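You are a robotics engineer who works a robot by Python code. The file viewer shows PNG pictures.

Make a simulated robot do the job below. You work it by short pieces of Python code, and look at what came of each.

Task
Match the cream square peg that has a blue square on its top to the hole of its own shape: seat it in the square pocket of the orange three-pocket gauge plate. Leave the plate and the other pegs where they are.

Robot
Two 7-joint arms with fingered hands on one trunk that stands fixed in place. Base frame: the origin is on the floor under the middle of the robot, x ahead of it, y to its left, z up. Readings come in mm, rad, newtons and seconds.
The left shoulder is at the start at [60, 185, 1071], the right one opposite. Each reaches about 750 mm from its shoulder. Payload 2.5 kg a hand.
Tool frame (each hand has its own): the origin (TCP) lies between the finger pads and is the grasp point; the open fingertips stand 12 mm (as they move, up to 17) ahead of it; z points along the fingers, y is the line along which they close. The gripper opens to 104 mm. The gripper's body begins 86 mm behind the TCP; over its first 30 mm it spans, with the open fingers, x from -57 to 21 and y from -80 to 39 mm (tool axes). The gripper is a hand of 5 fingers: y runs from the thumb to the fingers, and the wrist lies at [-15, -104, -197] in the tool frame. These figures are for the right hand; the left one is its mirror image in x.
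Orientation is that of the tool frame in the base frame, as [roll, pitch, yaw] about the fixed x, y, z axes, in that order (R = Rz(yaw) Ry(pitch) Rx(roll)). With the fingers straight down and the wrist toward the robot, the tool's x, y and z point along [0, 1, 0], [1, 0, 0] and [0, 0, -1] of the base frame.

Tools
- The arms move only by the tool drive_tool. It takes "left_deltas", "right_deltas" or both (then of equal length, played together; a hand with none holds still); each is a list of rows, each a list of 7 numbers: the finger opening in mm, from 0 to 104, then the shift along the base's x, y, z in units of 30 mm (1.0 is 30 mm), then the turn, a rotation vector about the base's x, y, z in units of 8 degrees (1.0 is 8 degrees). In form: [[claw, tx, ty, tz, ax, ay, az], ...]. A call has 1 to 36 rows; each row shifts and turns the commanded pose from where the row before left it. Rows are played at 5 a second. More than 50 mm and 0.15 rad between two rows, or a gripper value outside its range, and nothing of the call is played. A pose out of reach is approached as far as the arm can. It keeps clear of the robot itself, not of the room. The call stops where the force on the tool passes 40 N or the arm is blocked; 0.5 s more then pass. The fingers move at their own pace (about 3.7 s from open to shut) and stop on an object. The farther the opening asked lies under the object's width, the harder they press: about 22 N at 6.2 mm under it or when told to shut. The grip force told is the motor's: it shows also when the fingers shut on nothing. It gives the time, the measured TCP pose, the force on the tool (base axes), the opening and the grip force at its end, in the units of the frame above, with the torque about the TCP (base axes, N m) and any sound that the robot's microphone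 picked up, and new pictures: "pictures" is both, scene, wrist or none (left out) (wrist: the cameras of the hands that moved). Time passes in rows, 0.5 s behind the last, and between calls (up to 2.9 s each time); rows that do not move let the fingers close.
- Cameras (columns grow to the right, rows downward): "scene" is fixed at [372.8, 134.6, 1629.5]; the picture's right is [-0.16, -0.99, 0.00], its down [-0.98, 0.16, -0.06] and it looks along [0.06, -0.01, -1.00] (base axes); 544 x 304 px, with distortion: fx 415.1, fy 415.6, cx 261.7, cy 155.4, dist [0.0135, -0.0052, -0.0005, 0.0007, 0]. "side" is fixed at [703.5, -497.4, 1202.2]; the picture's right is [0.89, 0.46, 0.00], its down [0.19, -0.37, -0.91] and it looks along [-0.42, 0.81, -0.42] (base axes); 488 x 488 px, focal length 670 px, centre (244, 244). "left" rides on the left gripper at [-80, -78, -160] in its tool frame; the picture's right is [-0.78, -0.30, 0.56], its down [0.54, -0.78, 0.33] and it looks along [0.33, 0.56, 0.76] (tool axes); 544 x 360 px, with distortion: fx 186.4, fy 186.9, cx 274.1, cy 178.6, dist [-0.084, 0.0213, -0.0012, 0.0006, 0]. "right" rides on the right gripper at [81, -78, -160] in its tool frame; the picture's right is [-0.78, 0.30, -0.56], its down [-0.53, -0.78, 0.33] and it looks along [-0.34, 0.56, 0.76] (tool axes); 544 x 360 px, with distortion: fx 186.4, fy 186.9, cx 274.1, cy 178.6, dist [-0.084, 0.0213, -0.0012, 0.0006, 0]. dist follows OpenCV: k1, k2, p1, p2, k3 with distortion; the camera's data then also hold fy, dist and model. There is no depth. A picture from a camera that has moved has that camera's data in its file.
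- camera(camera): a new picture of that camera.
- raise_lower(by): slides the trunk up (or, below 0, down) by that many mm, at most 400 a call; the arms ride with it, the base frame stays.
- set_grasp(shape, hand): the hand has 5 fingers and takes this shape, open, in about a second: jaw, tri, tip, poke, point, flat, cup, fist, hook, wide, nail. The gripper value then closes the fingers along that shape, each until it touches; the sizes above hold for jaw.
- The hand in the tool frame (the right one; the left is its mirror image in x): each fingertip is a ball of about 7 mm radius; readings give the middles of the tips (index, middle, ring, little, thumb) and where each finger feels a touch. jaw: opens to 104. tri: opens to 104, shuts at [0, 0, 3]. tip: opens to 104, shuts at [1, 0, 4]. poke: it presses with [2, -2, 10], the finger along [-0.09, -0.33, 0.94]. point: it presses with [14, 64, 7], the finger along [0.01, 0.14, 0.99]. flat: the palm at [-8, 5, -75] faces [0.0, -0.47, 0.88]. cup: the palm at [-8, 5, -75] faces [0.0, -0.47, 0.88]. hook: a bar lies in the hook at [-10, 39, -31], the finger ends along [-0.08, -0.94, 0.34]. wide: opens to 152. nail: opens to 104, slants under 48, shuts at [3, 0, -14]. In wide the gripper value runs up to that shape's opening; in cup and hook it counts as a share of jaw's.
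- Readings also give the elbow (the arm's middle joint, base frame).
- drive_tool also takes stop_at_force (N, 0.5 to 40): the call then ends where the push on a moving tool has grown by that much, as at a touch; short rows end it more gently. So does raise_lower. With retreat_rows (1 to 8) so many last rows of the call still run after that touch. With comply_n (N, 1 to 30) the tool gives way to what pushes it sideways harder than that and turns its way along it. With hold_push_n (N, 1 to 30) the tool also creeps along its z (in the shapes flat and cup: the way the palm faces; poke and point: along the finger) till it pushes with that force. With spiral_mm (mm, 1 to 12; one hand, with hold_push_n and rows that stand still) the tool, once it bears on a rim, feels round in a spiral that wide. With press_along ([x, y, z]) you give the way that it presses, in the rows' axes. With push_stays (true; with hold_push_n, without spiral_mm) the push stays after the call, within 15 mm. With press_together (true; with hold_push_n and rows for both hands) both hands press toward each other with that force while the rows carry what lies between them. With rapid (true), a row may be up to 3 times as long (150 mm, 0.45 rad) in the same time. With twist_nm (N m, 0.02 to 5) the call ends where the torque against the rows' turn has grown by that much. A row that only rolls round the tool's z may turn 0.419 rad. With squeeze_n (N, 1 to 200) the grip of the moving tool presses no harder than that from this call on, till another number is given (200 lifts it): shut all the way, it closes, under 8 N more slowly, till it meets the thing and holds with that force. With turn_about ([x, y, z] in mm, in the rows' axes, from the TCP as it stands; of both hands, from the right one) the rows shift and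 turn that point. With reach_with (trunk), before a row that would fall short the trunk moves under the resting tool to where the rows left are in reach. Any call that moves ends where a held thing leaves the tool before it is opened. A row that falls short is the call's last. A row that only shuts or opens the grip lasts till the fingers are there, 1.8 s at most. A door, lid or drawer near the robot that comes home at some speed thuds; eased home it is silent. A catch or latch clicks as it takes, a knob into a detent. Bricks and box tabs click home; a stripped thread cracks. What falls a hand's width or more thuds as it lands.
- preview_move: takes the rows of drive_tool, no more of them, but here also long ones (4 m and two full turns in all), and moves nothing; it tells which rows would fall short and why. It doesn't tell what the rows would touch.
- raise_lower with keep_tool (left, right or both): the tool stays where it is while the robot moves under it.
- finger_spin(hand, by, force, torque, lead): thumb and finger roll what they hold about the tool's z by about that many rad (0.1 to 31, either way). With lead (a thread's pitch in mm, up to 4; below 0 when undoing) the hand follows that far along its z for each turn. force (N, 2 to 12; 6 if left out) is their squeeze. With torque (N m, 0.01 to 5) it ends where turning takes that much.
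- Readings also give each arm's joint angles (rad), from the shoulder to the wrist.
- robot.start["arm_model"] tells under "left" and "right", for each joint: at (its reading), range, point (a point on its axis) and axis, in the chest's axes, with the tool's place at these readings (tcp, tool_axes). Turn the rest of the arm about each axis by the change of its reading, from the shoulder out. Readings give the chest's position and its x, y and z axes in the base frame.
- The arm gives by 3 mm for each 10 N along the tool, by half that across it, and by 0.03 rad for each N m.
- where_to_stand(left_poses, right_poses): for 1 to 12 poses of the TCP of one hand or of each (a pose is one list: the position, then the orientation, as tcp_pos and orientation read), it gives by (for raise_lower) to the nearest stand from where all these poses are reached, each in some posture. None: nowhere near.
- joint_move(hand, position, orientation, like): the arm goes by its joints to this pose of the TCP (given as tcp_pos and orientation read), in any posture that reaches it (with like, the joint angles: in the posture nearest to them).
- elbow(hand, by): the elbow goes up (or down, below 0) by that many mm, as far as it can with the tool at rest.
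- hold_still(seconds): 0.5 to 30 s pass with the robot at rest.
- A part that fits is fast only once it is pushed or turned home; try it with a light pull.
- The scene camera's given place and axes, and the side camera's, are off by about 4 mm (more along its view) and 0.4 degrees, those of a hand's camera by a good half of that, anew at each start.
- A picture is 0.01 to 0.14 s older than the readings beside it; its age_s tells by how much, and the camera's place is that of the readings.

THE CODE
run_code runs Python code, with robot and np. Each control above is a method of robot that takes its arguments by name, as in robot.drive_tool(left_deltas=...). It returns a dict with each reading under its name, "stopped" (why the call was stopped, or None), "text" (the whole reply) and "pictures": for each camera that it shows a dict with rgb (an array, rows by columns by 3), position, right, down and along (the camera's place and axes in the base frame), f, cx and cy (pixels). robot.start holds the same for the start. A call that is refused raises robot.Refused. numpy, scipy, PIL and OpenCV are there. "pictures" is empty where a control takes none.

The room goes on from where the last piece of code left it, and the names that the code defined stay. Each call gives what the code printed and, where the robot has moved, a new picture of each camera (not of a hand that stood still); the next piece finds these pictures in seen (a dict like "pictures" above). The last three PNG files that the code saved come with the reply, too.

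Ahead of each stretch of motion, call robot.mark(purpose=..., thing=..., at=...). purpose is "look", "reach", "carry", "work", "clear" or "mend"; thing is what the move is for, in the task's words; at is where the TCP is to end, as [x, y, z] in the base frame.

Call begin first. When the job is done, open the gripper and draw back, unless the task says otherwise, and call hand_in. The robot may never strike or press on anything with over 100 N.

Request:
begin()

```text
The code runs in /workdir/runs/start0.
clock: 0.0
left_tcp_pos: [395.7, 347.2, 990.2]
left_orientation: [-3.14, 0.001, 1.573]
left_force: [-0.9, 0.1, -0.6]
left_moment: [-0.04, 0.03, -0.02]
left_grip_width: 103.6
left_grip_force: 0.2
left_shape: jaw
left_fingertips: [[-6.1, 58.0, 3.1], [11.2, 58.6, 3.8], [26.8, 59.7, 0.5], [42.5, 57.2, -18.8], [0.3, -59.3, 2.3]]
left_joint angles: [0.159, 1.557, 0.325, 2.032, 1.485, -1.429, 0.461]
left_elbow: [78.4, 451.5, 1078.0]
right_tcp_pos: [512.4, -99.4, 1038.5]
right_orientation: [-3.138, 0.0, 1.571]
right_force: [-0.9, 0.0, 0.2]
right_moment: [-0.02, -0.01, -0.01]
right_grip_width: 103.9
right_grip_force: 0.0
right_shape: jaw
right_fingertips: [[5.8, 57.5, 2.7], [-10.8, 58.8, 4.3], [-28.5, 59.1, -0.4], [-42.3, 56.4, -19.3], [-0.4, -58.8, 2.3]]
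right_joint angles: [1.721, 0.56, -1.15, 1.635, -1.981, 1.724, -2.189]
right_elbow: [291.9, -314.3, 1115.3]
trunk travel left (down, up): [-626.0, 224.0]
chest position: [3.5, 1.6, 1070.4]
chest axes: [[1.0, 0.0002, -0.0034], [-0.0002, 1.0, -0.0013], [0.0034, 0.0013, 1.0]]
at 0 s; pictures: scene, right, left, side
```

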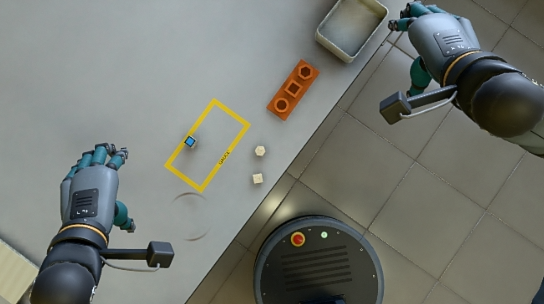

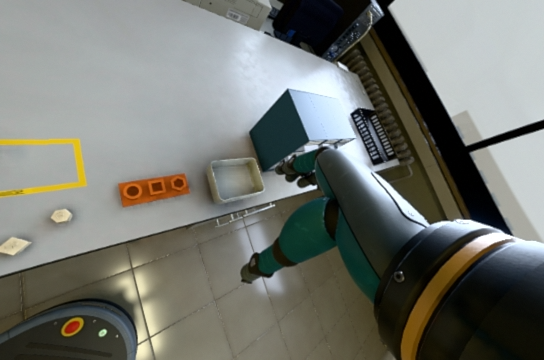

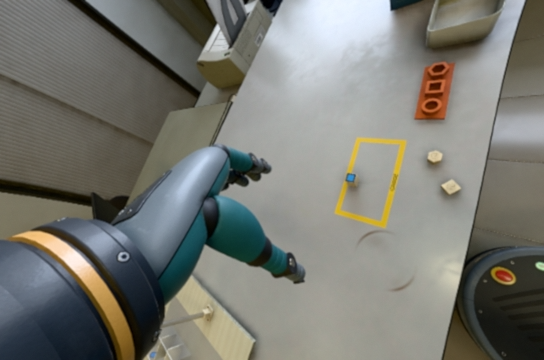

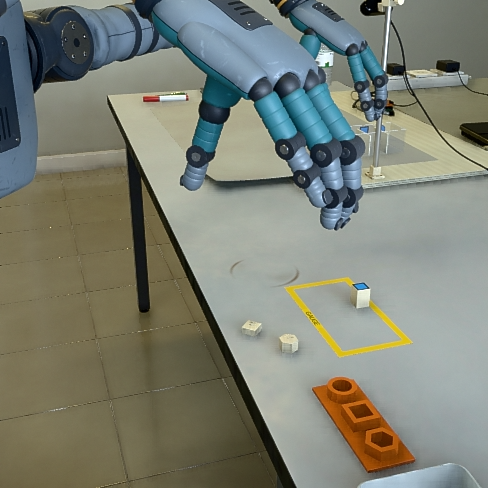

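```python
from PIL import Image
import cv2
print(robot.start.keys())
P=robot.start['pictures']
for k,v in P.items():
    print(k,{a:b for a,b in v.items() if a!='rgb'}, v['rgb'].shape)
print(robot.start['arm_model'])
def crop(im,x0,y0,x1,y1,s,name):
    a=Image.fromarray(np.asarray(im).astype(np.uint8)[y0:y1,x0:x1]).resize(((x1-x0)*s,(y1-y0)*s),Image.BICUBIC)
    a.save(name)
crop(P['scene']['rgb'],160,50,340,200,6,'a.png')
crop(P['side']['rgb'],230,260,430,480,5,'b.png')
crop(P['left']['rgb'],320,50,480,230,6,'c.png')
```

```text
dict_keys(['stopped', 'text', 'clock', 'left_tcp_pos', 'left_orientation', 'left_force', 'left_moment', 'left_grip_width', 'left_grip_force', 'left_shape', 'left_fingertips', 'left_joint angles', 'left_elbow', 'right_tcp_pos', 'right_orientation', 'right_force', 'right_moment', 'right_grip_width', 'right_grip_force', 'right_shape', 'right_fingertips', 'right_joint angles', 'right_elbow', 'trunk travel left (down, up)', 'chest position', 'chest axes', 'pictures', 'arm_model'])
scene {'position': array([ 372.8,  134.6, 1629.5]), 'right': array([-0.1638, -0.9865,  0.    ]), 'down': array([-0.9846,  0.1635, -0.0619]), 'along': array([ 0.061 , -0.0101, -0.9981]), 'f': 415.1, 'cx': 261.7, 'cy': 155.4, 'fy': 415.6, 'dist': array([ 0.0135, -0.0052, -0.0005,  0.0007,  0.    ]), 'model': 'radial', 'age_s': 0.078} (304, 544, 3)
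right {'position': array([ 436.1,  -20.2, 1199.5]), 'right': array([ 0.2962, -0.7756,  0.5574]), 'down': array([-0.7775, -0.5348, -0.3311]), 'along': array([ 0.5548, -0.3353, -0.7614]), 'f': 186.4, 'cx': 274.1, 'cy': 178.6, 'fy': 186.9, 'dist': array([-0.084 ,  0.0213, -0.0012,  0.0006,  0.    ]), 'model': 'radial', 'age_s': 0.019} (360, 544, 3)
left {'position': array([ 319.3,  266. , 1149.4]), 'right': array([-0.2953, -0.778 , -0.5544]), 'down': array([-0.778 ,  0.5326, -0.3331]), 'along': array([ 0.5545,  0.333 , -0.7626]), 'f': 186.4, 'cx': 274.1, 'cy': 178.6, 'fy': 186.9, 'dist': array([-0.084 ,  0.0213, -0.0012,  0.0006,  0.    ]), 'model': 'radial', 'age_s': 0.047} (360, 544, 3)
side {'position': array([ 703.5, -497.4, 1202.2]), 'right': array([0.8884, 0.4591, 0.    ]), 'down': array([ 0.1929, -0.3733, -0.9074]), 'along': array([-0.4166,  0.8061, -0.4202]), 'f': 670.4, 'cx': 244.0, 'cy': 244.0, 'age_s': 0.097} (488, 488, 3)
{'left': {'at': [0.15952, 1.55701, 0.32463, 2.03156, 1.48562, -1.42995, 0.46164], 'range': [[-1.15192, 2.96706], [-0.40143, 2.56563], [-2.56563, 2.56563], [0.03491, 2.51327], [-2.86234, 2.86234], [-2.00713, 2.00713], [-3.00197, 3.00197]], 'point': [[56.4, 123.5, 0.3], [56.4, 183.7, 0.4], [56.6, 264.7, -0.6], [74.7, 453.7, 6.4], [147.0, 435.7, 45.0], [284.1, 359.2, 118.7], [317.5, 359.3, 75.0]], 'axis': [[0.0, -1.0, -0.0013], [0.9868, -0.0002, 0.1622], [-0.0022, -0.9999, 0.0124], [0.4684, -0.012, -0.8834], [-0.7904, 0.4411, -0.425], [-0.3535, -0.8951, -0.2716], [-0.6063, -0.0018, 0.7952]], 'slides': [False, False, False, False, False, False, False], 'tcp': [389.7, 344.6, -77.9], 'tool_axes': [[-0.0007, 1.0, 0.0017], [1.0, 0.0007, 0.0057], [0.0057, 0.0017, -1.0]]}, 'right': {'at': [1.72159, 0.5599, -1.15017, 1.6352, -1.98165, 1.72421, -2.18812],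 'range': [[-1.15192, 2.96706], [-0.40143, 2.56563], [-2.56563, 2.56563], [0.03491, 2.51327], [-2.86234, 2.86234], [-2.00713, 2.00713], [-3.00197, 3.00197]], 'point': [[56.4, -126.1, 0.0], [56.4, -186.3, -0.1], [124.2, -229.4, 10.4], [290.8, -314.3, 44.4], [337.5, -258.2, 86.0], [400.2, -118.6, 167.4], [433.6, -118.5, 123.7]], 'axis': [[0.0, -1.0, -0.0013], [0.1535, 0.0012, -0.9881], [0.8372, -0.5313, 0.1294], [-0.3545, -0.3471, 0.8683], [0.3617, 0.8054, 0.4696], [-0.649, 0.5792, -0.4934], [0.6062, 0.0018, -0.7953]], 'slides': [False, False, False, False, False, False, False], 'tcp': [505.8, -103.2, -29.2], 'tool_axes': [[-0.0009, 1.0, 0.0016], [1.0, 0.0009, 0.0055], [0.0055, 0.0017, -1.0]]}}
at 0 s; pictures: a.png, b.png, c.png
```

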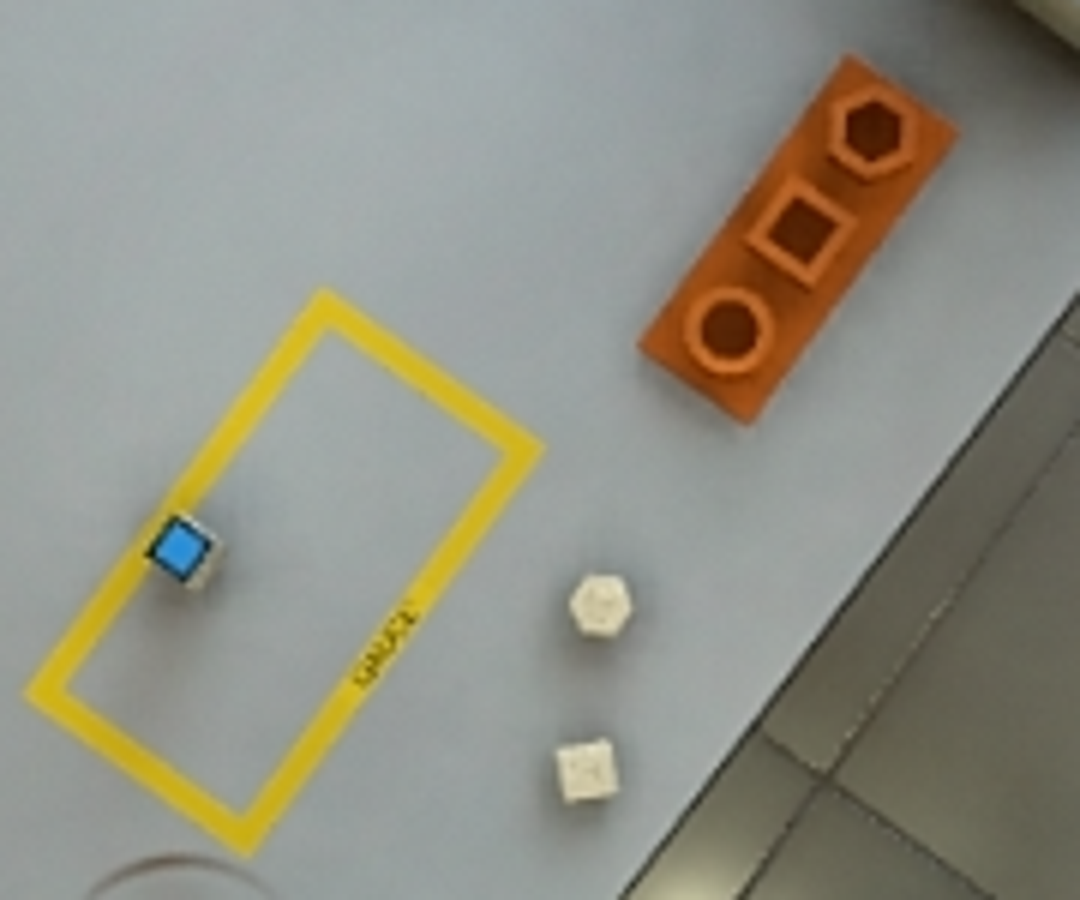

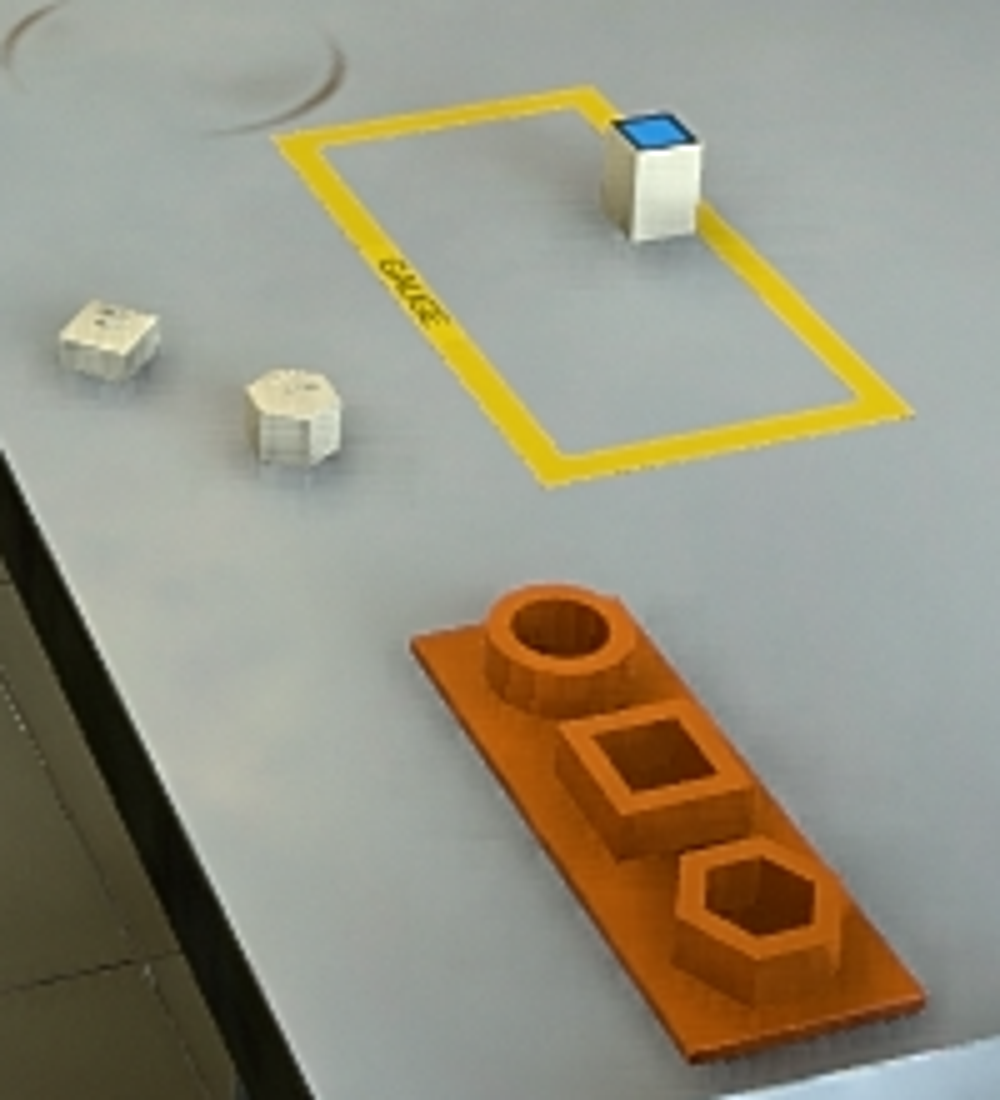

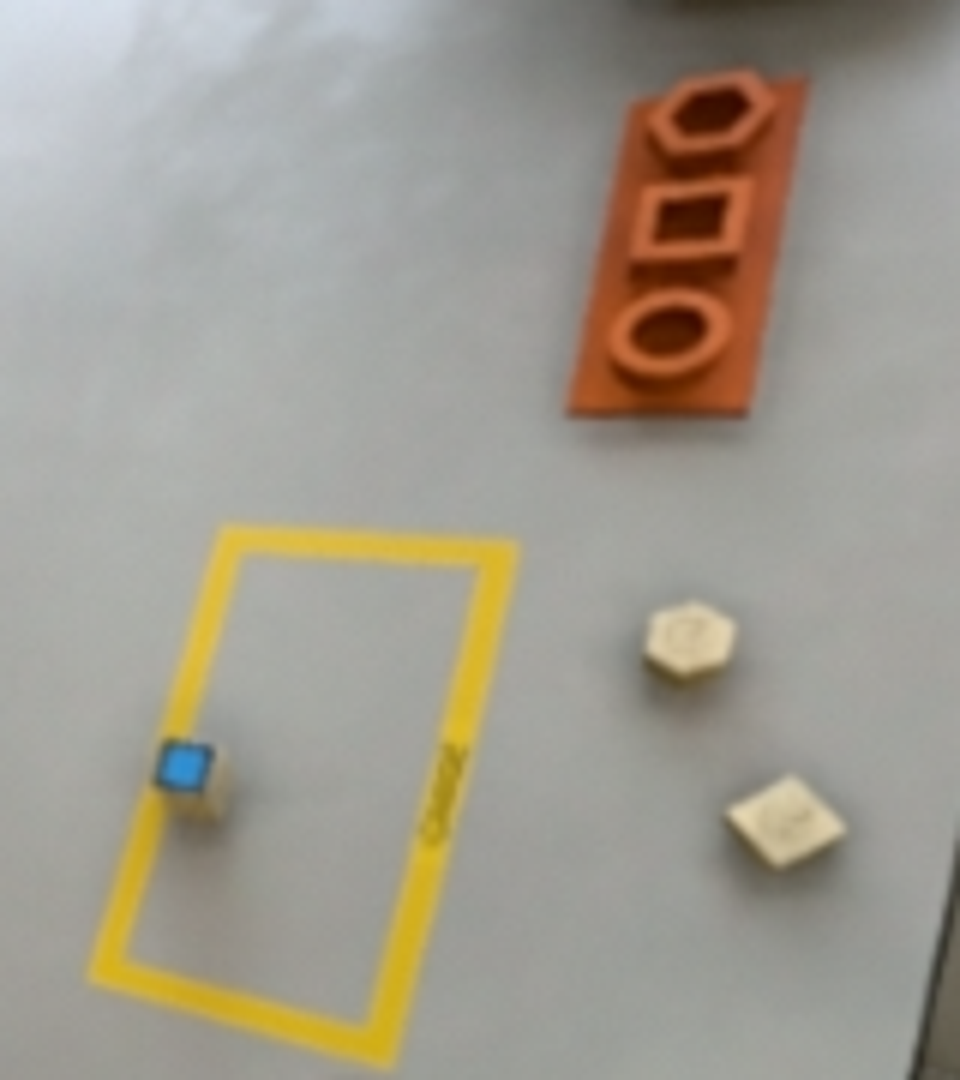

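```python
def avg(cam,n=8):
    ims=[]
    for i in range(n):
        r=robot.camera(camera=cam); p=r['pictures'][cam]; ims.append(p['rgb'].astype(float))
    q=dict(p); q['rgb']=np.mean(ims,0); return q
A={c:avg(c) for c in ['scene','side','left','right']}
for c in A: print(c,A[c]['position'],A[c]['along'],np.abs(A[c]['rgb']-P[c]['rgb']).mean())
def crop(im,x0,y0,x1,y1,s,name,pts=None,gam=1):
    from PIL import ImageDraw
    im=255*(np.clip(np.asarray(im),0,255)/255.)**gam
    a=Image.fromarray(im.astype(np.uint8)[y0:y1,x0:x1]).resize(((x1-x0)*s,(y1-y0)*s),Image.BICUBIC)
    if pts is not None:
        d=ImageDraw.Draw(a)
        for L in pts:
            L=[((u-x0+.5)*s,(v-y0+.5)*s) for u,v in L]
            if len(L)==1: d.ellipse([L[0][0]-2,L[0][1]-2,L[0][0]+2,L[0][1]+2],fill=(255,0,0))
            else: d.line(L,fill=(0,255,0),width=1)
    a.save(name)
crop(A['side']['rgb'],340,270,390,320,20,'a.png')
crop(A['side']['rgb'],305,370,425,480,9,'b.png')
crop(A['right']['rgb'],0,120,200,270,6,'c.png')
print(r['clock'] if 'r' in globals() else '')
```

```text
scene [ 372.8  134.6 1629.5] [ 0.061  -0.0101 -0.9981] 0.6536753116131321
side [ 703.5 -497.4 1202.2] [-0.4166  0.8061 -0.4202] 0.6825079223774971
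left [ 319.3  266.  1149.4] [ 0.5545  0.333  -0.7626] 0.9115659892429194
right [ 436.1  -20.2 1199.5] [ 0.5548 -0.3353 -0.7614] 2.661764493123638
at 0 s; pictures: a.png, b.png, c.png
```

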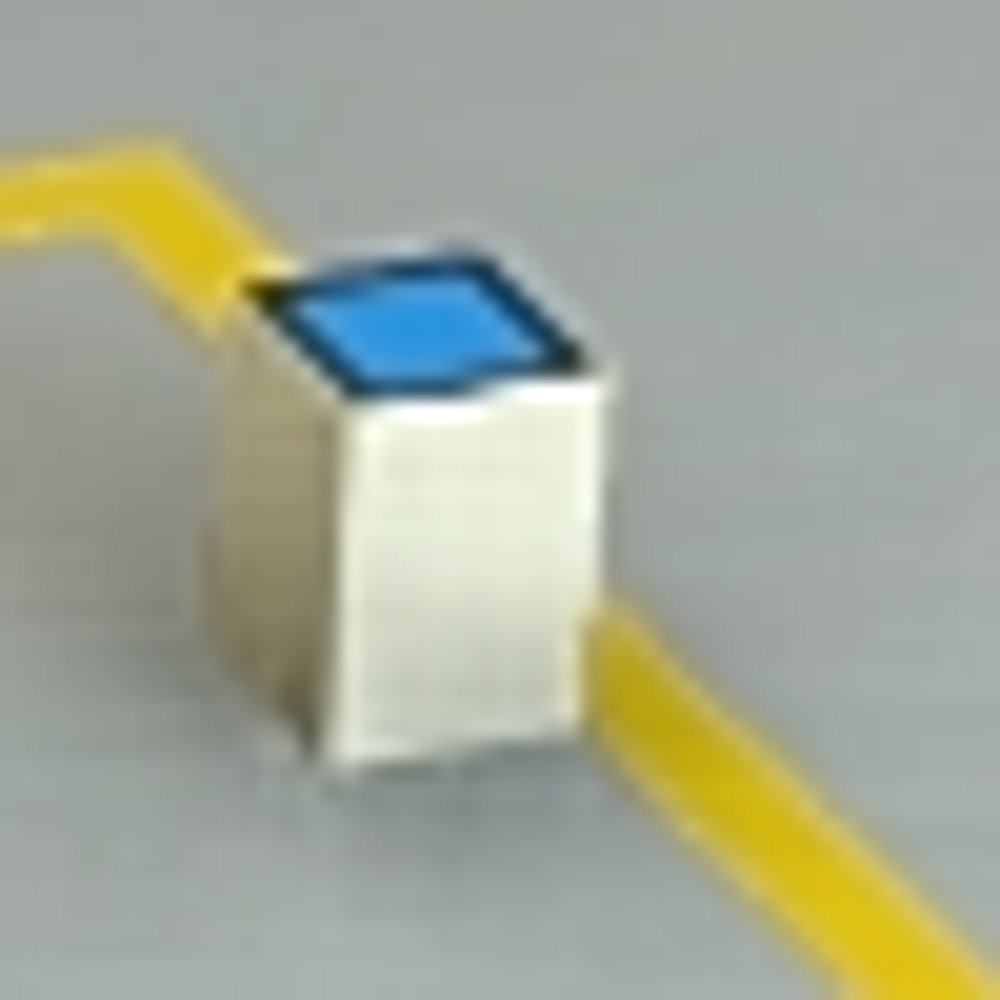

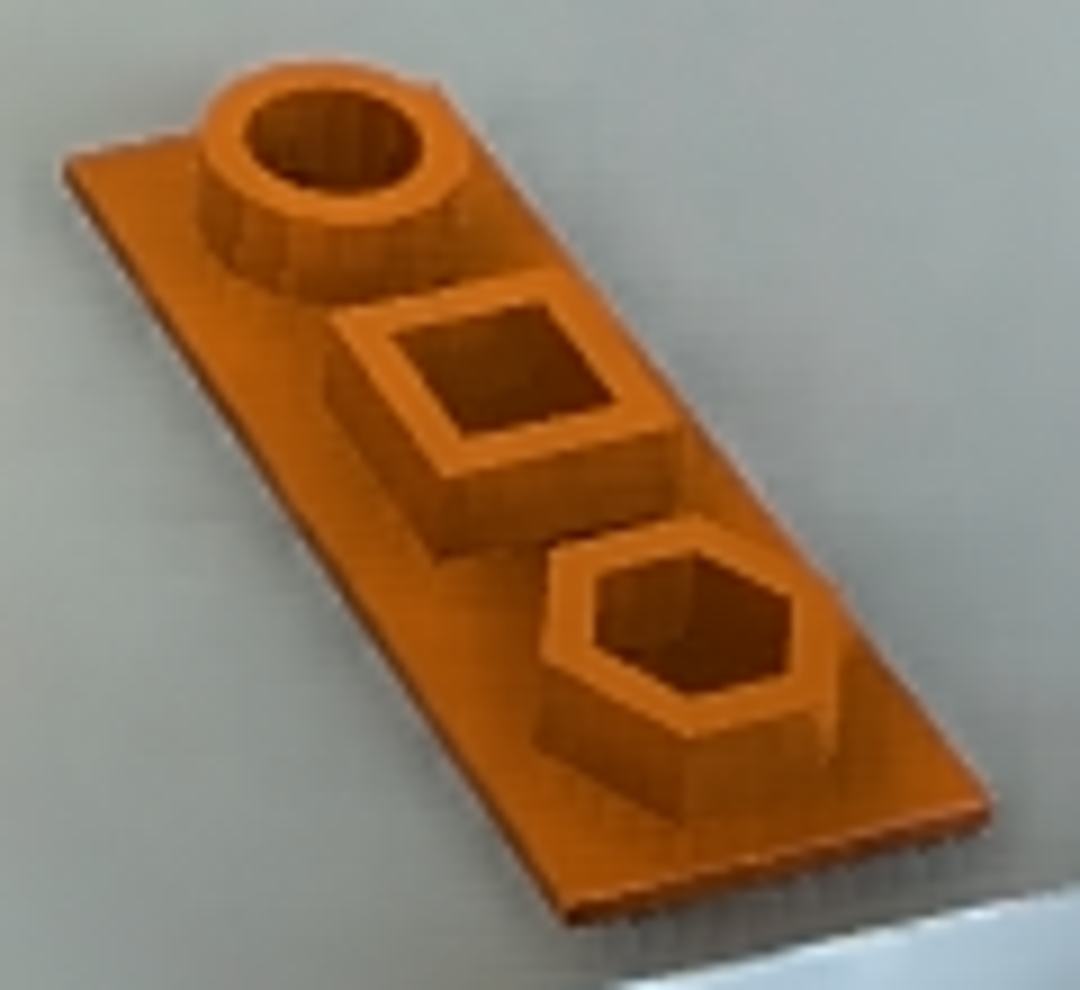

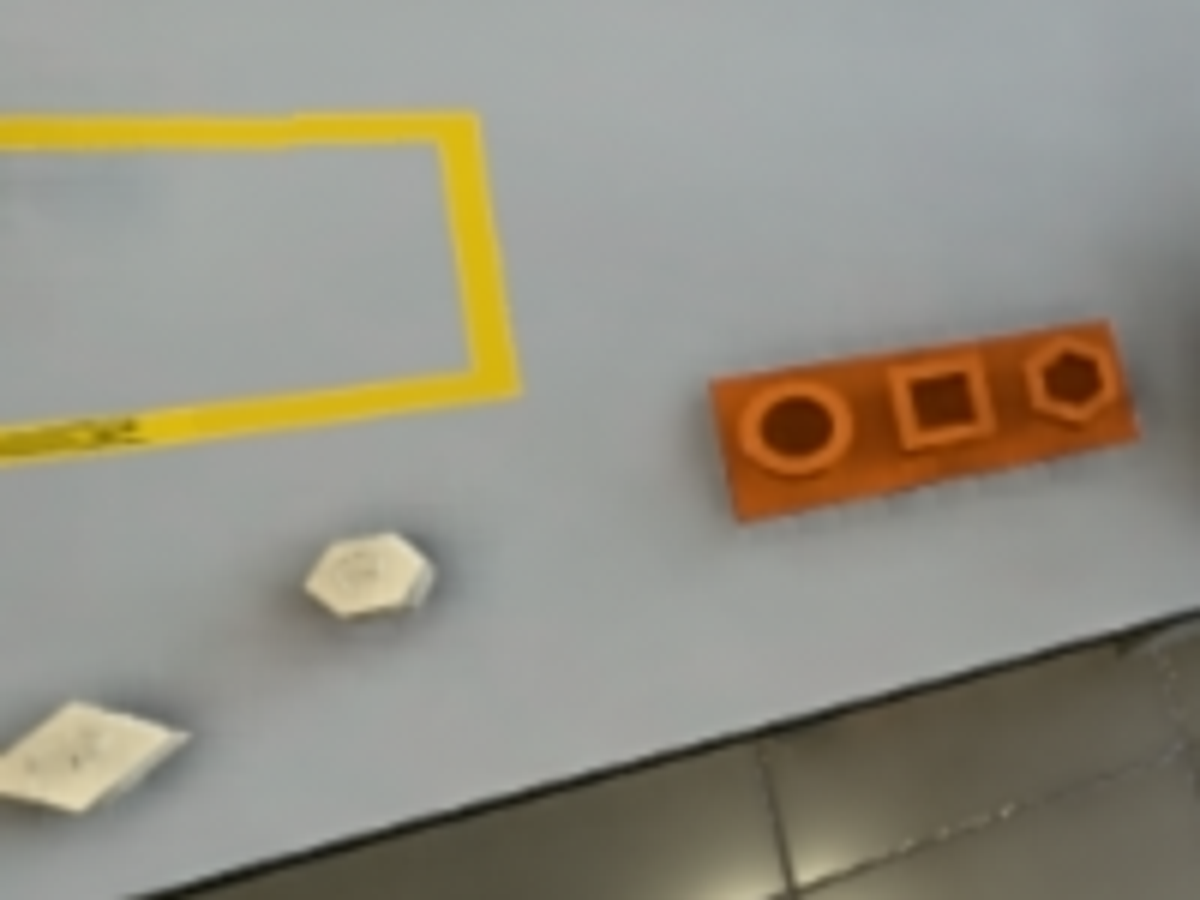

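```python
from scipy.spatial.transform import Rotation as Rot
from scipy.optimize import least_squares
def camR(c): 
    M=np.array([c['right'],c['down'],c['along']]).T
    U,S,V=np.linalg.svd(M); return U@V
def proj(c,X,d=None):
    X=np.atleast_2d(np.asarray(X,float)); R=camR(c); p=np.array(c['position'],float)
    if d is not None:
        p=p+R@d[:3]; R=R@Rot.from_rotvec(d[3:6]).as_matrix()
    q=(X-p)@R; x=q[:,0]/q[:,2]; y=q[:,1]/q[:,2]
    if 'dist' in c:
        k1,k2,p1,p2,k3=c['dist']; r2=x*x+y*y; k=1+k1*r2+k2*r2**2+k3*r2**3
        x,y=x*k+2*p1*x*y+p2*(r2+2*x*x), y*k+p1*(r2+2*y*y)+2*p2*x*y
    return np.c_[c['f']*x+c['cx'],c.get('fy',c['f'])*y+c['cy']]
def cp(x0,y0,s,D): return {k:np.array([x0+v[0]/s-.5,y0+v[1]/s-.5]) for k,v in D.items()}
obs={}
obs['scene']=cp(160,50,6,dict(Y1=(323,286),Y2=(547,445),Y3=(248,857),Y4=(23,694),hf=(850,52),hn=(961,130),rn=(749,425),rf=(637,346),sq=(801,231),ro=(729,331),he=(873,131),peg=(180,548),hx=(601,605),sq2=(588,771)))
obs['side']={**cp(230,260,5,dict(Y1=(913,414),Y2=(545,488),Y3=(273,136),Y4=(592,86),hx=(294,393),sq2=(110,324))),**cp(305,370,9,dict(rn=(62,160),rf=(438,85),hf=(992,803),hn=(566,908),sq=(504,369),ro=(333,139),he=(693,622))),**cp(340,270,20,dict(peg=(415,326)))}
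obs['left']=cp(320,50,6,dict(Y1=(221,523),Y2=(521,541),Y3=(394,1070),Y4=(85,978),rf=(566,412),rn=(748,414),hn=(811,76),hf=(630,101),sq=(692,218),ro=(671,333),he=(712,110),peg=(185,766),hx=(691,637),sq2=(786,820)))
obs['right']=cp(0,120,6,dict(Y1=(479,111),Y2=(523,394),rf=(709,381),rn=(738,522),hn=(1141,435),hf=(1110,319),sq=(941,401),ro=(797,426),he=(1071,378),hx=(365,573)))
names=sorted(obs['scene']); cams=list(obs)
def BA(off=0):
    def res(v):
        D=v[:24].reshape(4,6); X=dict(zip(names,v[24:].reshape(-1,3))); r=[]
        for i,c in enumerate(cams):
            for k,u in obs[c].items(): r+=list((proj(A[c],X[k],D[i])[0]-u-off)/0.3)
            s=1 if c in('scene','side') else .55
            r+=list(D[i,:3]/(np.array([2.5,2.5,4])*s))+list(D[i,3:]/(0.0045*s))
        for g in (['Y1','Y2','Y3','Y4'],['sq','ro','he'],['hf','hn','rn','rf']):
            z=np.array([X[k][2] for k in g]); r+=list((z-z.mean())/0.1)
        return np.array(r)
    v0=np.r_[np.zeros(24),np.tile([450,150,800],len(names))]
    s=least_squares(res,v0,x_scale='jac')
    print('cost',s.cost*2,len(s.fun)-len(v0))
    return s
np.set_printoptions(precision=3,suppress=True,linewidth=150)
for off in (0.5,0):
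    s=BA(off); D=s.x[:24].reshape(4,6); X=dict(zip(names,s.x[24:].reshape(-1,3)))
    print(D)
    for k in X: print(k,X[k])
```

```text
cost 37.121450040772594 73
[[-0.367 -0.819 -6.046  0.003 -0.001 -0.001]
 [-1.94  -1.782 -1.936  0.001  0.002  0.003]
 [ 1.089 -0.797  2.822 -0.002  0.001 -0.   ]
 [-1.091 -0.068 -1.515  0.    -0.002 -0.001]]
Y1 [569.506 207.189 753.311]
Y2 [499.885 137.446 753.265]
Y3 [372.605 265.239 753.302]
Y4 [442.788 335.31  753.298]
he [589.409   5.724 768.484]
hf [622.149   7.551 755.867]
hn [587.223 -27.058 755.854]
hx [439.172 128.043 766.838]
peg [481.399 267.962 780.365]
rf [529.898 100.251 755.85 ]
rn [494.698  65.655 755.833]
ro [527.279  67.716 768.472]
sq [558.431  36.653 768.465]
sq2 [383.287 142.251 762.409]
cost 38.26282688473349 73
[[-0.284 -0.672 -5.768  0.003 -0.001 -0.001]
 [-1.255 -2.208 -1.235 -0.     0.003  0.002]
 [ 1.269 -0.431  3.402 -0.002  0.001 -0.   ]
 [-0.607 -0.115 -1.727  0.    -0.002 -0.   ]]
Y1 [570.139 207.931 753.819]
Y2 [500.53  138.212 753.768]
Y3 [373.32  265.864 753.807]
Y4 [443.478 335.92  753.807]
he [590.009   6.655 768.869]
hf [622.763   8.506 756.253]
hn [587.839 -26.109 756.237]
hx [439.825 128.777 767.238]
peg [482.03  268.603 780.892]
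rf [530.524 101.103 756.239]
rn [495.327  66.507 756.22 ]
ro [527.889  68.575 768.859]
sq [559.034  37.551 768.851]
sq2 [383.953 142.992 762.807]
at 0 s; pictures: none, as the robot has not moved
```

```python
DD=dict(zip(cams,D))
def ray(c,uv,d=None):
    R=camR(c); p=np.array(c['position'],float)
    if d is not None:
        p=p+R@d[:3]; R=R@Rot.from_rotvec(d[3:6]).as_matrix()
    K=np.array([[c['f'],0,c['cx']],[0,c.get('fy',c['f']),c['cy']],[0,0,1]])
    xy=cv2.undistortPointsIter(np.array(uv,float).reshape(1,1,2),K,np.array(c.get('dist',np.zeros(5))),None,None,(3,100,1e-9)).ravel()
    return p,R@np.r_[xy,1]
def onz(c,uv,z,d=None):
    p,v=ray(c,uv,d); return p+v*(z-p[2])/v[2]
def quad(c,pts,z,d):
    Q=np.array([onz(c,u,z,d) for u in pts]); E=np.roll(Q,-1,0)-Q
    print('ctr',Q.mean(0),'len',np.linalg.norm(E,axis=1),'ang',np.degrees(np.arctan2(E[:,1],E[:,0]))%90); return Q
def cl(x0,y0,s,L): return [np.array([x0+v[0]/s-.5,y0+v[1]/s-.5]) for v in L]
quad(A['side'],cl(305,370,9,[(390,333),(545,303),(617,402),(463,438)]),768.85,DD['side'])
quad(A['side'],cl(305,370,9,[(330,315),(560,270),(686,425),(444,477)]),768.85,DD['side'])
quad(A['side'],cl(340,270,20,[(238,283),(482,253),(595,372),(348,402)]),780.9,DD['side'])
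print([onz(A['side'],u,753.8,DD['side']) for u in cl(340,270,20,[(205,640),(328,772),(585,735)])])
print([onz(A['side'],u,780.5,DD['side']) for u in cl(340,270,20,[(225,285),(345,412),(610,378)])])
e=X['he']-X['ro'];print(np.degrees(np.arctan2(e[1],e[0])))
crop(A['scene']['rgb'],175,127,205,157,30,'a.png')
crop(A['scene']['rgb'],275,70,312,107,25,'b.png')
crop(A['left']['rgb'],336,164,366,194,30,'c.png')
```

```text
ctr [559.188  37.561 768.85 ] len [19.106 18.044 19.011 18.878] ang [43.275 43.763 45.786 44.083]
ctr [559.381  37.306 768.85 ] len [28.554 28.724 29.311 29.094] ang [43.539 46.26  44.314 44.738]
ctr [482.13  268.526 780.9  ] len [17.466 17.271 17.367 17.155] ang [41.115 43.115 40.72  43.459]
[array([469.399, 268.494, 753.8  ]), array([482.437, 255.427, 753.8  ]), array([496.118, 267.882, 753.8  ])]
[array([468.75 , 269.109, 780.5  ]), array([481.502, 255.915, 780.5  ]), array([495.547, 268.302, 780.5  ])]
-44.90756904291887
at 0 s; pictures: a.png, b.png, c.png
```

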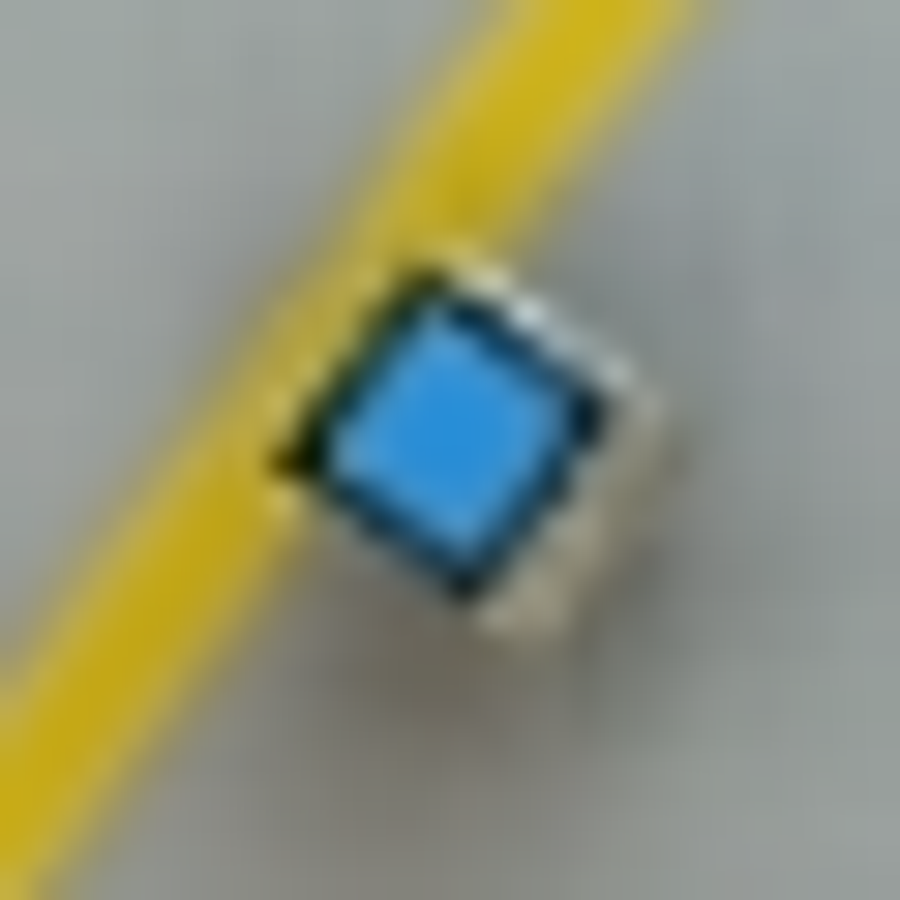

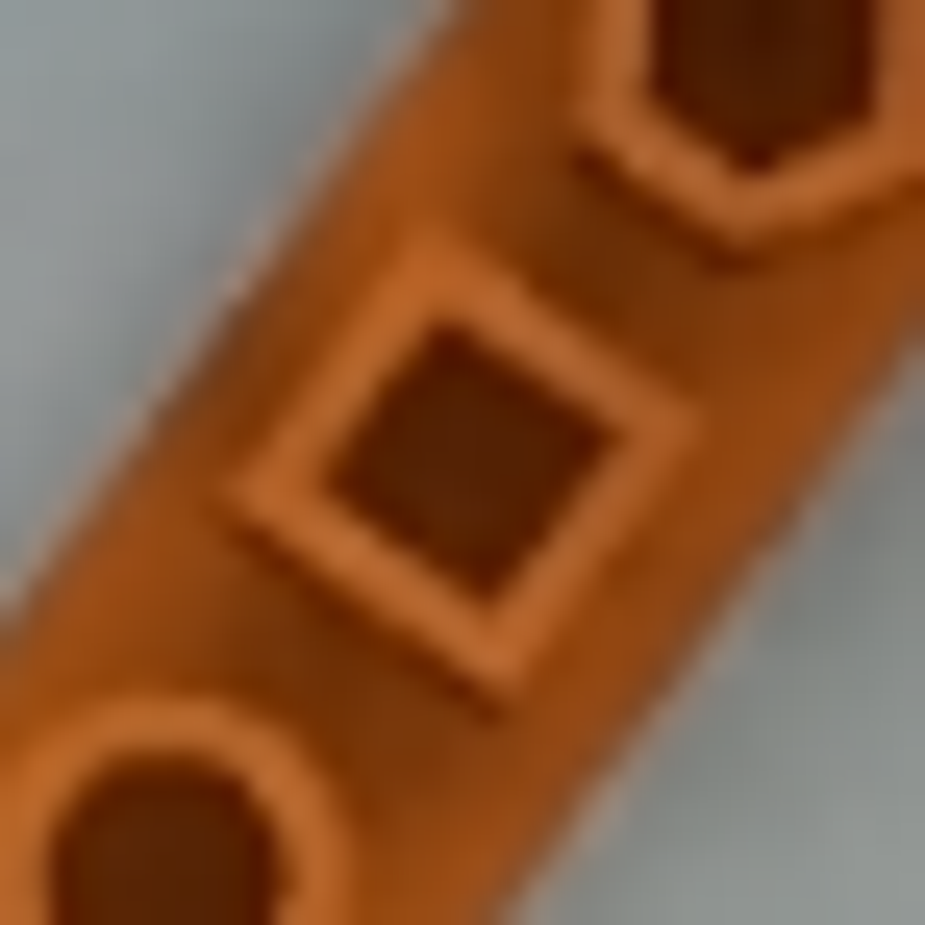

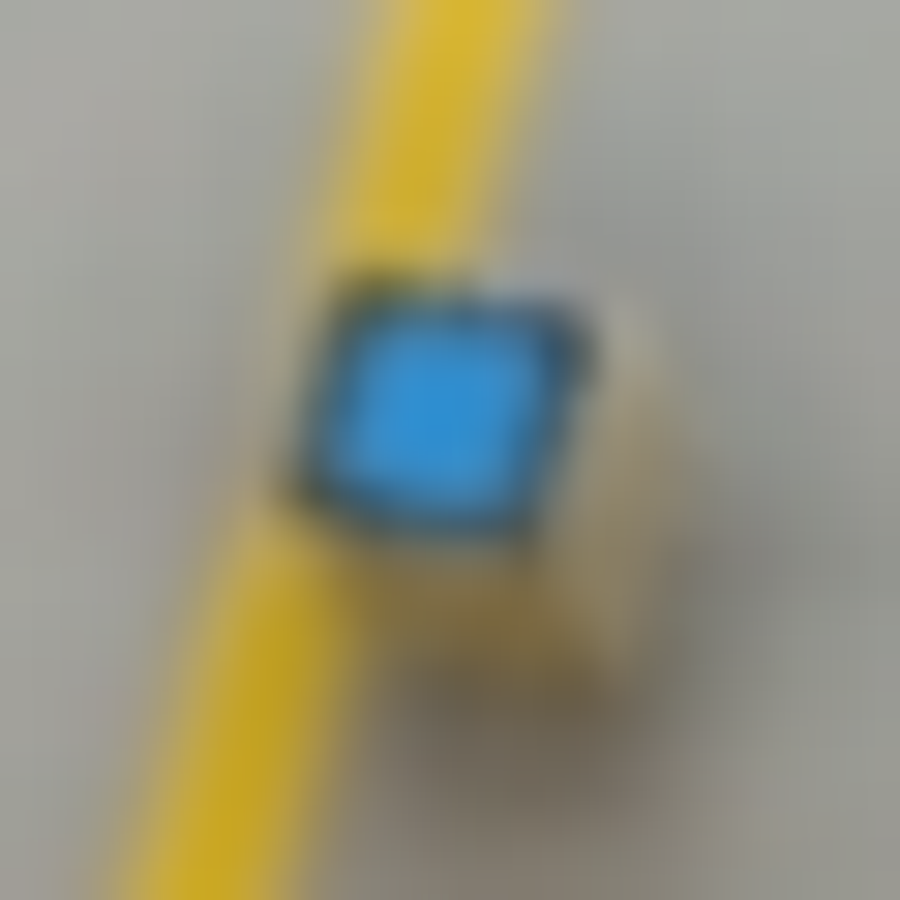

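```python
def Rtool(deg):  # fingers down, tool y at this heading
    return Rot.from_euler('xyz',[np.pi,0,np.radians(deg+90)])
def rows(p0,R0,p1,R1,g,n,ease=True):
    t=np.linspace(0,1,n+1); 
    if ease: t=0.5*t+0.5*(3*t**2-2*t**3)
    dp=(np.array(p1,float)-p0)/30; dr=np.degrees((R1*R0.inv()).as_rotvec())/8
    return [[float(g)]+list(map(float,dp*w))+list(map(float,dr*w)) for w in np.diff(t)]
p0=np.array(robot.start['left_tcp_pos']); R0=Rot.from_euler('xyz',robot.start['left_orientation'])
W=[(p0,R0),([482,268,815],Rtool(-47.5)),([482,268,777],Rtool(-47.5)),([482,268,820],Rtool(-47.5)),([559,37,815],Rtool(-45)),([559,37,779],Rtool(-45))]
rr=[]
for a,b in zip(W,W[1:]): rr+=rows(np.array(a[0],float),a[1],b[0],b[1],45,7)
print(robot.preview_move(left_deltas=rr)['text'])
```

```text
every row is in reach
left fingertips at the last pose, as now bent (base frame): [[594.0, -9.0, 777.0], [607.0, 2.0, 776.0], [620.0, 13.0, 780.0], [628.0, 26.0, 799.0], [516.0, 78.0, 777.0]]
at 0 s; pictures: scene, side
```

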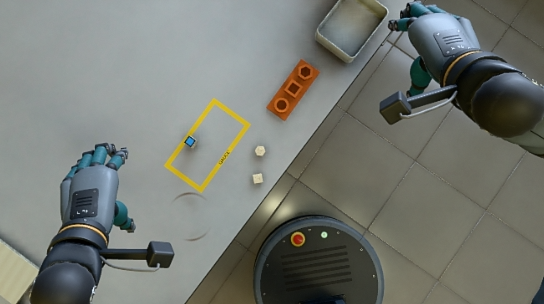

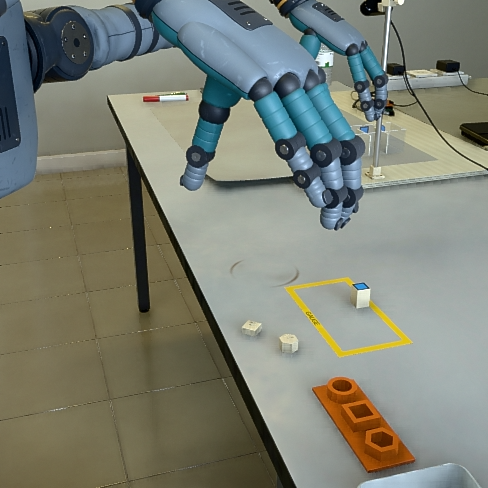

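```python
from scipy.ndimage import gaussian_filter
SS=4
def grid(roi):
    x0,y0,x1,y1=roi
    return np.meshgrid(x0-.5+(np.arange((x1-x0)*SS)+.5)/SS, y0-.5+(np.arange((y1-y0)*SS)+.5)/SS)
def sdist(poly,U,V):
    poly=np.asarray(poly); c=poly.mean(0); d=np.full(U.shape,1e9)
    for a,b in zip(poly,np.roll(poly,-1,0)):
        n=np.array([a[1]-b[1],b[0]-a[0]]); n/=np.linalg.norm(n)+1e-12
        if n@(c-a)<0:n=-n
        d=np.minimum(d,(U-a[0])*n[0]+(V-a[1])*n[1])
    return d
def down(m): return m.reshape(m.shape[0]//SS,SS,-1,SS).mean((1,3))
def render_res(img,roi,polys,mask,sig=0.5,sh=0.0,grad=True,ret=False):
    U,V=grid(roi); left=np.ones(U.shape); L=[]
    for p in polys: # front to back
        m=np.clip(sdist(p,U,V)*SS+.5,0,1); m=np.minimum(m,left); L.append(m); left=left-m
    L.append(left); B=[]
    u,v=down(U),down(V); u=(u-u.mean())/20; v=(v-v.mean())/20
    for m in L:
        b=down(gaussian_filter(m,abs(sig)*SS,mode='nearest')); b=b+sh*(b-gaussian_filter(b,1.0,mode='nearest'))
        B+= [b,b*u,b*v] if grad else [b]
    B=np.stack(B,-1); I=img[roi[1]:roi[3],roi[0]:roi[2]]
    Bm=B[mask]; lam=np.tile([1e-4,.03,.03],len(L)) if grad else np.full(len(L),1e-4)
    C=np.linalg.solve(Bm.T@Bm+np.diag(lam),Bm.T@I[mask])
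    if ret: return np.where(mask[...,None],B@C,0),I
    return (Bm@C-I[mask]).ravel()
def sqr(x,y,z,w,a):
    a=np.radians(a+45+90*np.arange(4)); return np.c_[x+w/2**.5*np.cos(a),y+w/2**.5*np.sin(a),np.full(4,z)]
def boxfaces(T,Bt,c):
    F=[T]; ctr=(T.mean(0)+Bt.mean(0))/2
    for i in range(4):
        f=np.array([T[i],T[(i+1)%4],Bt[(i+1)%4],Bt[i]])
        if (f.mean(0)-ctr)@(c['position']-f.mean(0))>0: F.append(f)
    return F
def roimask(uv,m):
    roi=(int(uv[:,0].min()-m-3),int(uv[:,1].min()-m-3),int(uv[:,0].max()+m+5),int(uv[:,1].max()+m+5))
    U,V=grid(roi); h=cv2.convexHull(uv.astype(np.float32))[:,0].astype(float)
    return roi,sdist(h,down(U),down(V))>-m
ZT=753.8
ydir=(X['Y2']-X['Y1']);ydir/=np.linalg.norm(ydir)
ya,yb=X['Y4']*.9+X['Y1']*.1,X['Y4']*.3+X['Y1']*.7
ya=X['Y4']
def pegpolys(v,c,d):
    x,y,a,w,h,w1,w2=v[:7]
    F=[sqr(x,y,ZT+h+.2,w2,a),sqr(x,y,ZT+h+.2,w1,a)]+boxfaces(sqr(x,y,ZT+h,w,a),sqr(x,y,ZT,w,a),c)+[np.array([ya,yb,yb+ydir*9,ya+ydir*9])]
    return [proj(c,f,d) for f in F]
def show(pairs,name,s=12):
    H=max(p[0].shape[0] for p in pairs)
    im=np.hstack([np.vstack([np.pad(q,((0,H-q.shape[0]),(0,0),(0,0))) for q in p]) for p in pairs])
    Image.fromarray(np.clip(im,0,255).astype(np.uint8)).resize((im.shape[1]*s,im.shape[0]*s),Image.NEAREST).save(name)
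def fitpeg(c,d):
    v0=np.array([482.1,268.5,42.5,18.3,26.9,16.5,13,.4,.5])
    roi,mask=roimask(proj(c,np.r_[sqr(482.1,268.5,781,18.3,42.5),sqr(482.1,268.5,ZT,18.3,42.5)],d),2.5)
    f=lambda v:np.r_[render_res(c['rgb'],roi,pegpolys(v,c,d),mask,v[7],v[8])/8,(v[3:5]-v0[3:5])/[.5,.3]]
    s=least_squares(f,v0,diff_step=1e-4,loss='soft_l1',max_nfev=40); v=s.x
    print(v,np.sqrt(np.mean(s.fun**2))*8)
    return render_res(c['rgb'],roi,pegpolys(v,c,d),mask,v[7],v[8],ret=True)
show([fitpeg(A[c],DD[c]) for c in ['side','scene','left']],'a.png')
ZR=768.85
def fitpock(c,d,v0=(559.1,37.5,45),extra=None):
    v0=np.array([*v0,19,.4,.5])
    roi,mask=roimask(proj(c,sqr(v0[0],v0[1],ZR,26,45),d),0)
    if extra is not None: mask=mask&extra(roi)
    pp=lambda v:[proj(c,sqr(v[0],v[1],ZR,v[3],v[2]),d)]
    f=lambda v:render_res(c['rgb'],roi,pp(v),mask,v[4],v[5])/8
    s=least_squares(f,v0,diff_step=1e-4,loss='soft_l1',max_nfev=40); v=s.x
    print(v,np.sqrt(np.mean(s.fun**2))*8)
    return render_res(c['rgb'],roi,pp(v),mask,v[4],v[5],ret=True)
show([fitpock(A[c],DD[c]) for c in ['side','scene','left','right']],'b.png',10)
```

```text
[482.354 268.612  44.155  18.681  26.686  18.04   13.176   0.183   0.147] 9.066514759401311
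[481.807 268.835  44.956  19.038  26.867  18.03   13.163   0.286  -0.338] 9.689415438642765
[481.485 269.335  43.096  19.349  27.211  17.455  14.449   0.735  -0.739] 5.58000720266084
[559.172  37.523  44.478  18.951  -0.065   0.043] 4.320936908568838
[558.77   37.493  44.615  18.806   0.375   0.282] 3.9794143632343433
[559.024  37.92   45.137  18.092   0.814   0.621] 4.031956802404071
[558.765  37.208  44.443  18.519   0.528   0.157] 3.690589778941623
at 0 s; pictures: a.png, b.png
```

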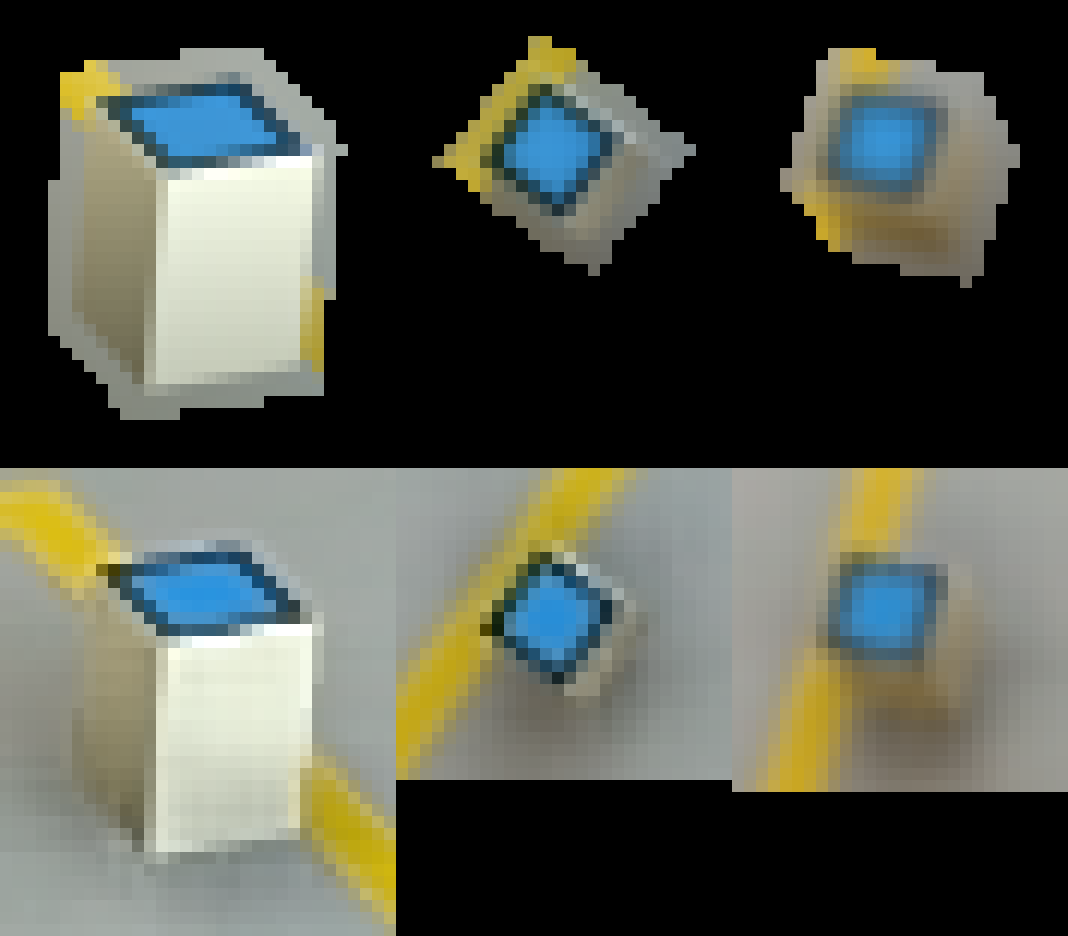

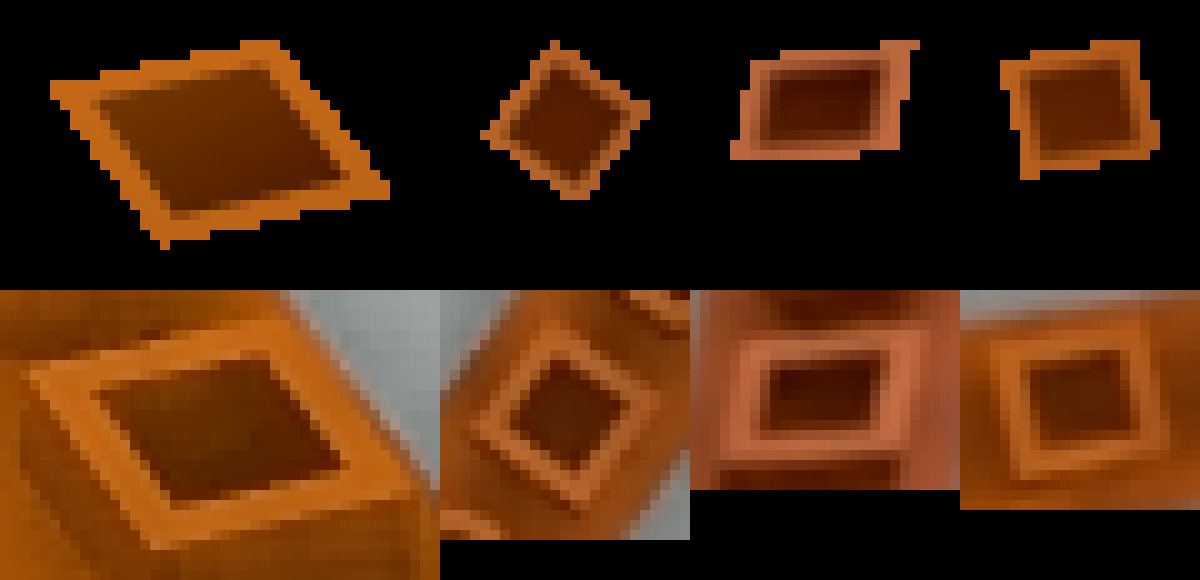

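```python
tgt=np.array([482.1,268.7,806.]); Rt=Rtool(-45.6)
robot.mark(purpose='reach',thing='cream square peg with the blue square',at=[482.1,268.7,778.])
r=robot.set_grasp(shape='tri',hand='left'); print(r['left_fingertips'])
r=robot.drive_tool(left_deltas=rows(p0,R0,tgt,Rt,40,12),pictures='none')
print(r['text'])
cmd=tgt.copy(); Rc=Rt
```

```text
[[-9.2, 57.5, 3.2], [9.4, 59.1, 4.2], [25.0, -8.1, -49.8], [37.4, -7.6, -56.2], [0.3, -59.3, 2.3]]
clock: 4.3
left_tcp_pos: [481.1, 267.6, 805.9]
left_orientation: [-3.14, 0.003, 0.773]
left_force: [0.0, 0.4, 0.2]
left_moment: [-0.03, 0.03, 0.02]
left_grip_width: 40.0
left_grip_force: 0.0
left_shape: tri
left_fingertips: [[-9.1, 26.2, 4.1], [8.0, 27.0, 4.3], [25.1, -8.0, -54.8], [36.3, -8.2, -62.0], [0.3, -29.2, 2.6]]
left_joint angles: [-1.121, 2.08, 0.677, 1.578, 2.323, -0.546, -0.808]
left_elbow: [193.3, 414.8, 1117.9]
right_tcp_pos: [512.6, -99.3, 1038.1]
right_orientation: [-3.138, 0.001, 1.57]
right_force: [0.9, 0.6, 0.0]
right_moment: [0.05, 0.01, 0.01]
right_grip_width: 103.9
right_grip_force: 0.0
right_shape: jaw
right_fingertips: [[5.8, 57.5, 2.7], [-10.8, 58.8, 4.3], [-28.5, 59.1, -0.4], [-42.3, 56.4, -19.3], [-0.4, -58.8, 2.3]]
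right_joint angles: [1.721, 0.559, -1.152, 1.637, -1.983, 1.726, -2.185]
right_elbow: [294.0, -314.8, 1119.1]
left joints allow a turn about the tool's z of: [0.349, -0.524]
trunk travel left (down, up): [-626.0, 224.0]
chest position: [4.0, 1.0, 1072.7]
chest axes: [[1.0, 0.0, -0.0041], [0.0, 1.0, -0.001], [0.0041, 0.001, 1.0]]
at 4 s; pictures: scene, left, side
```

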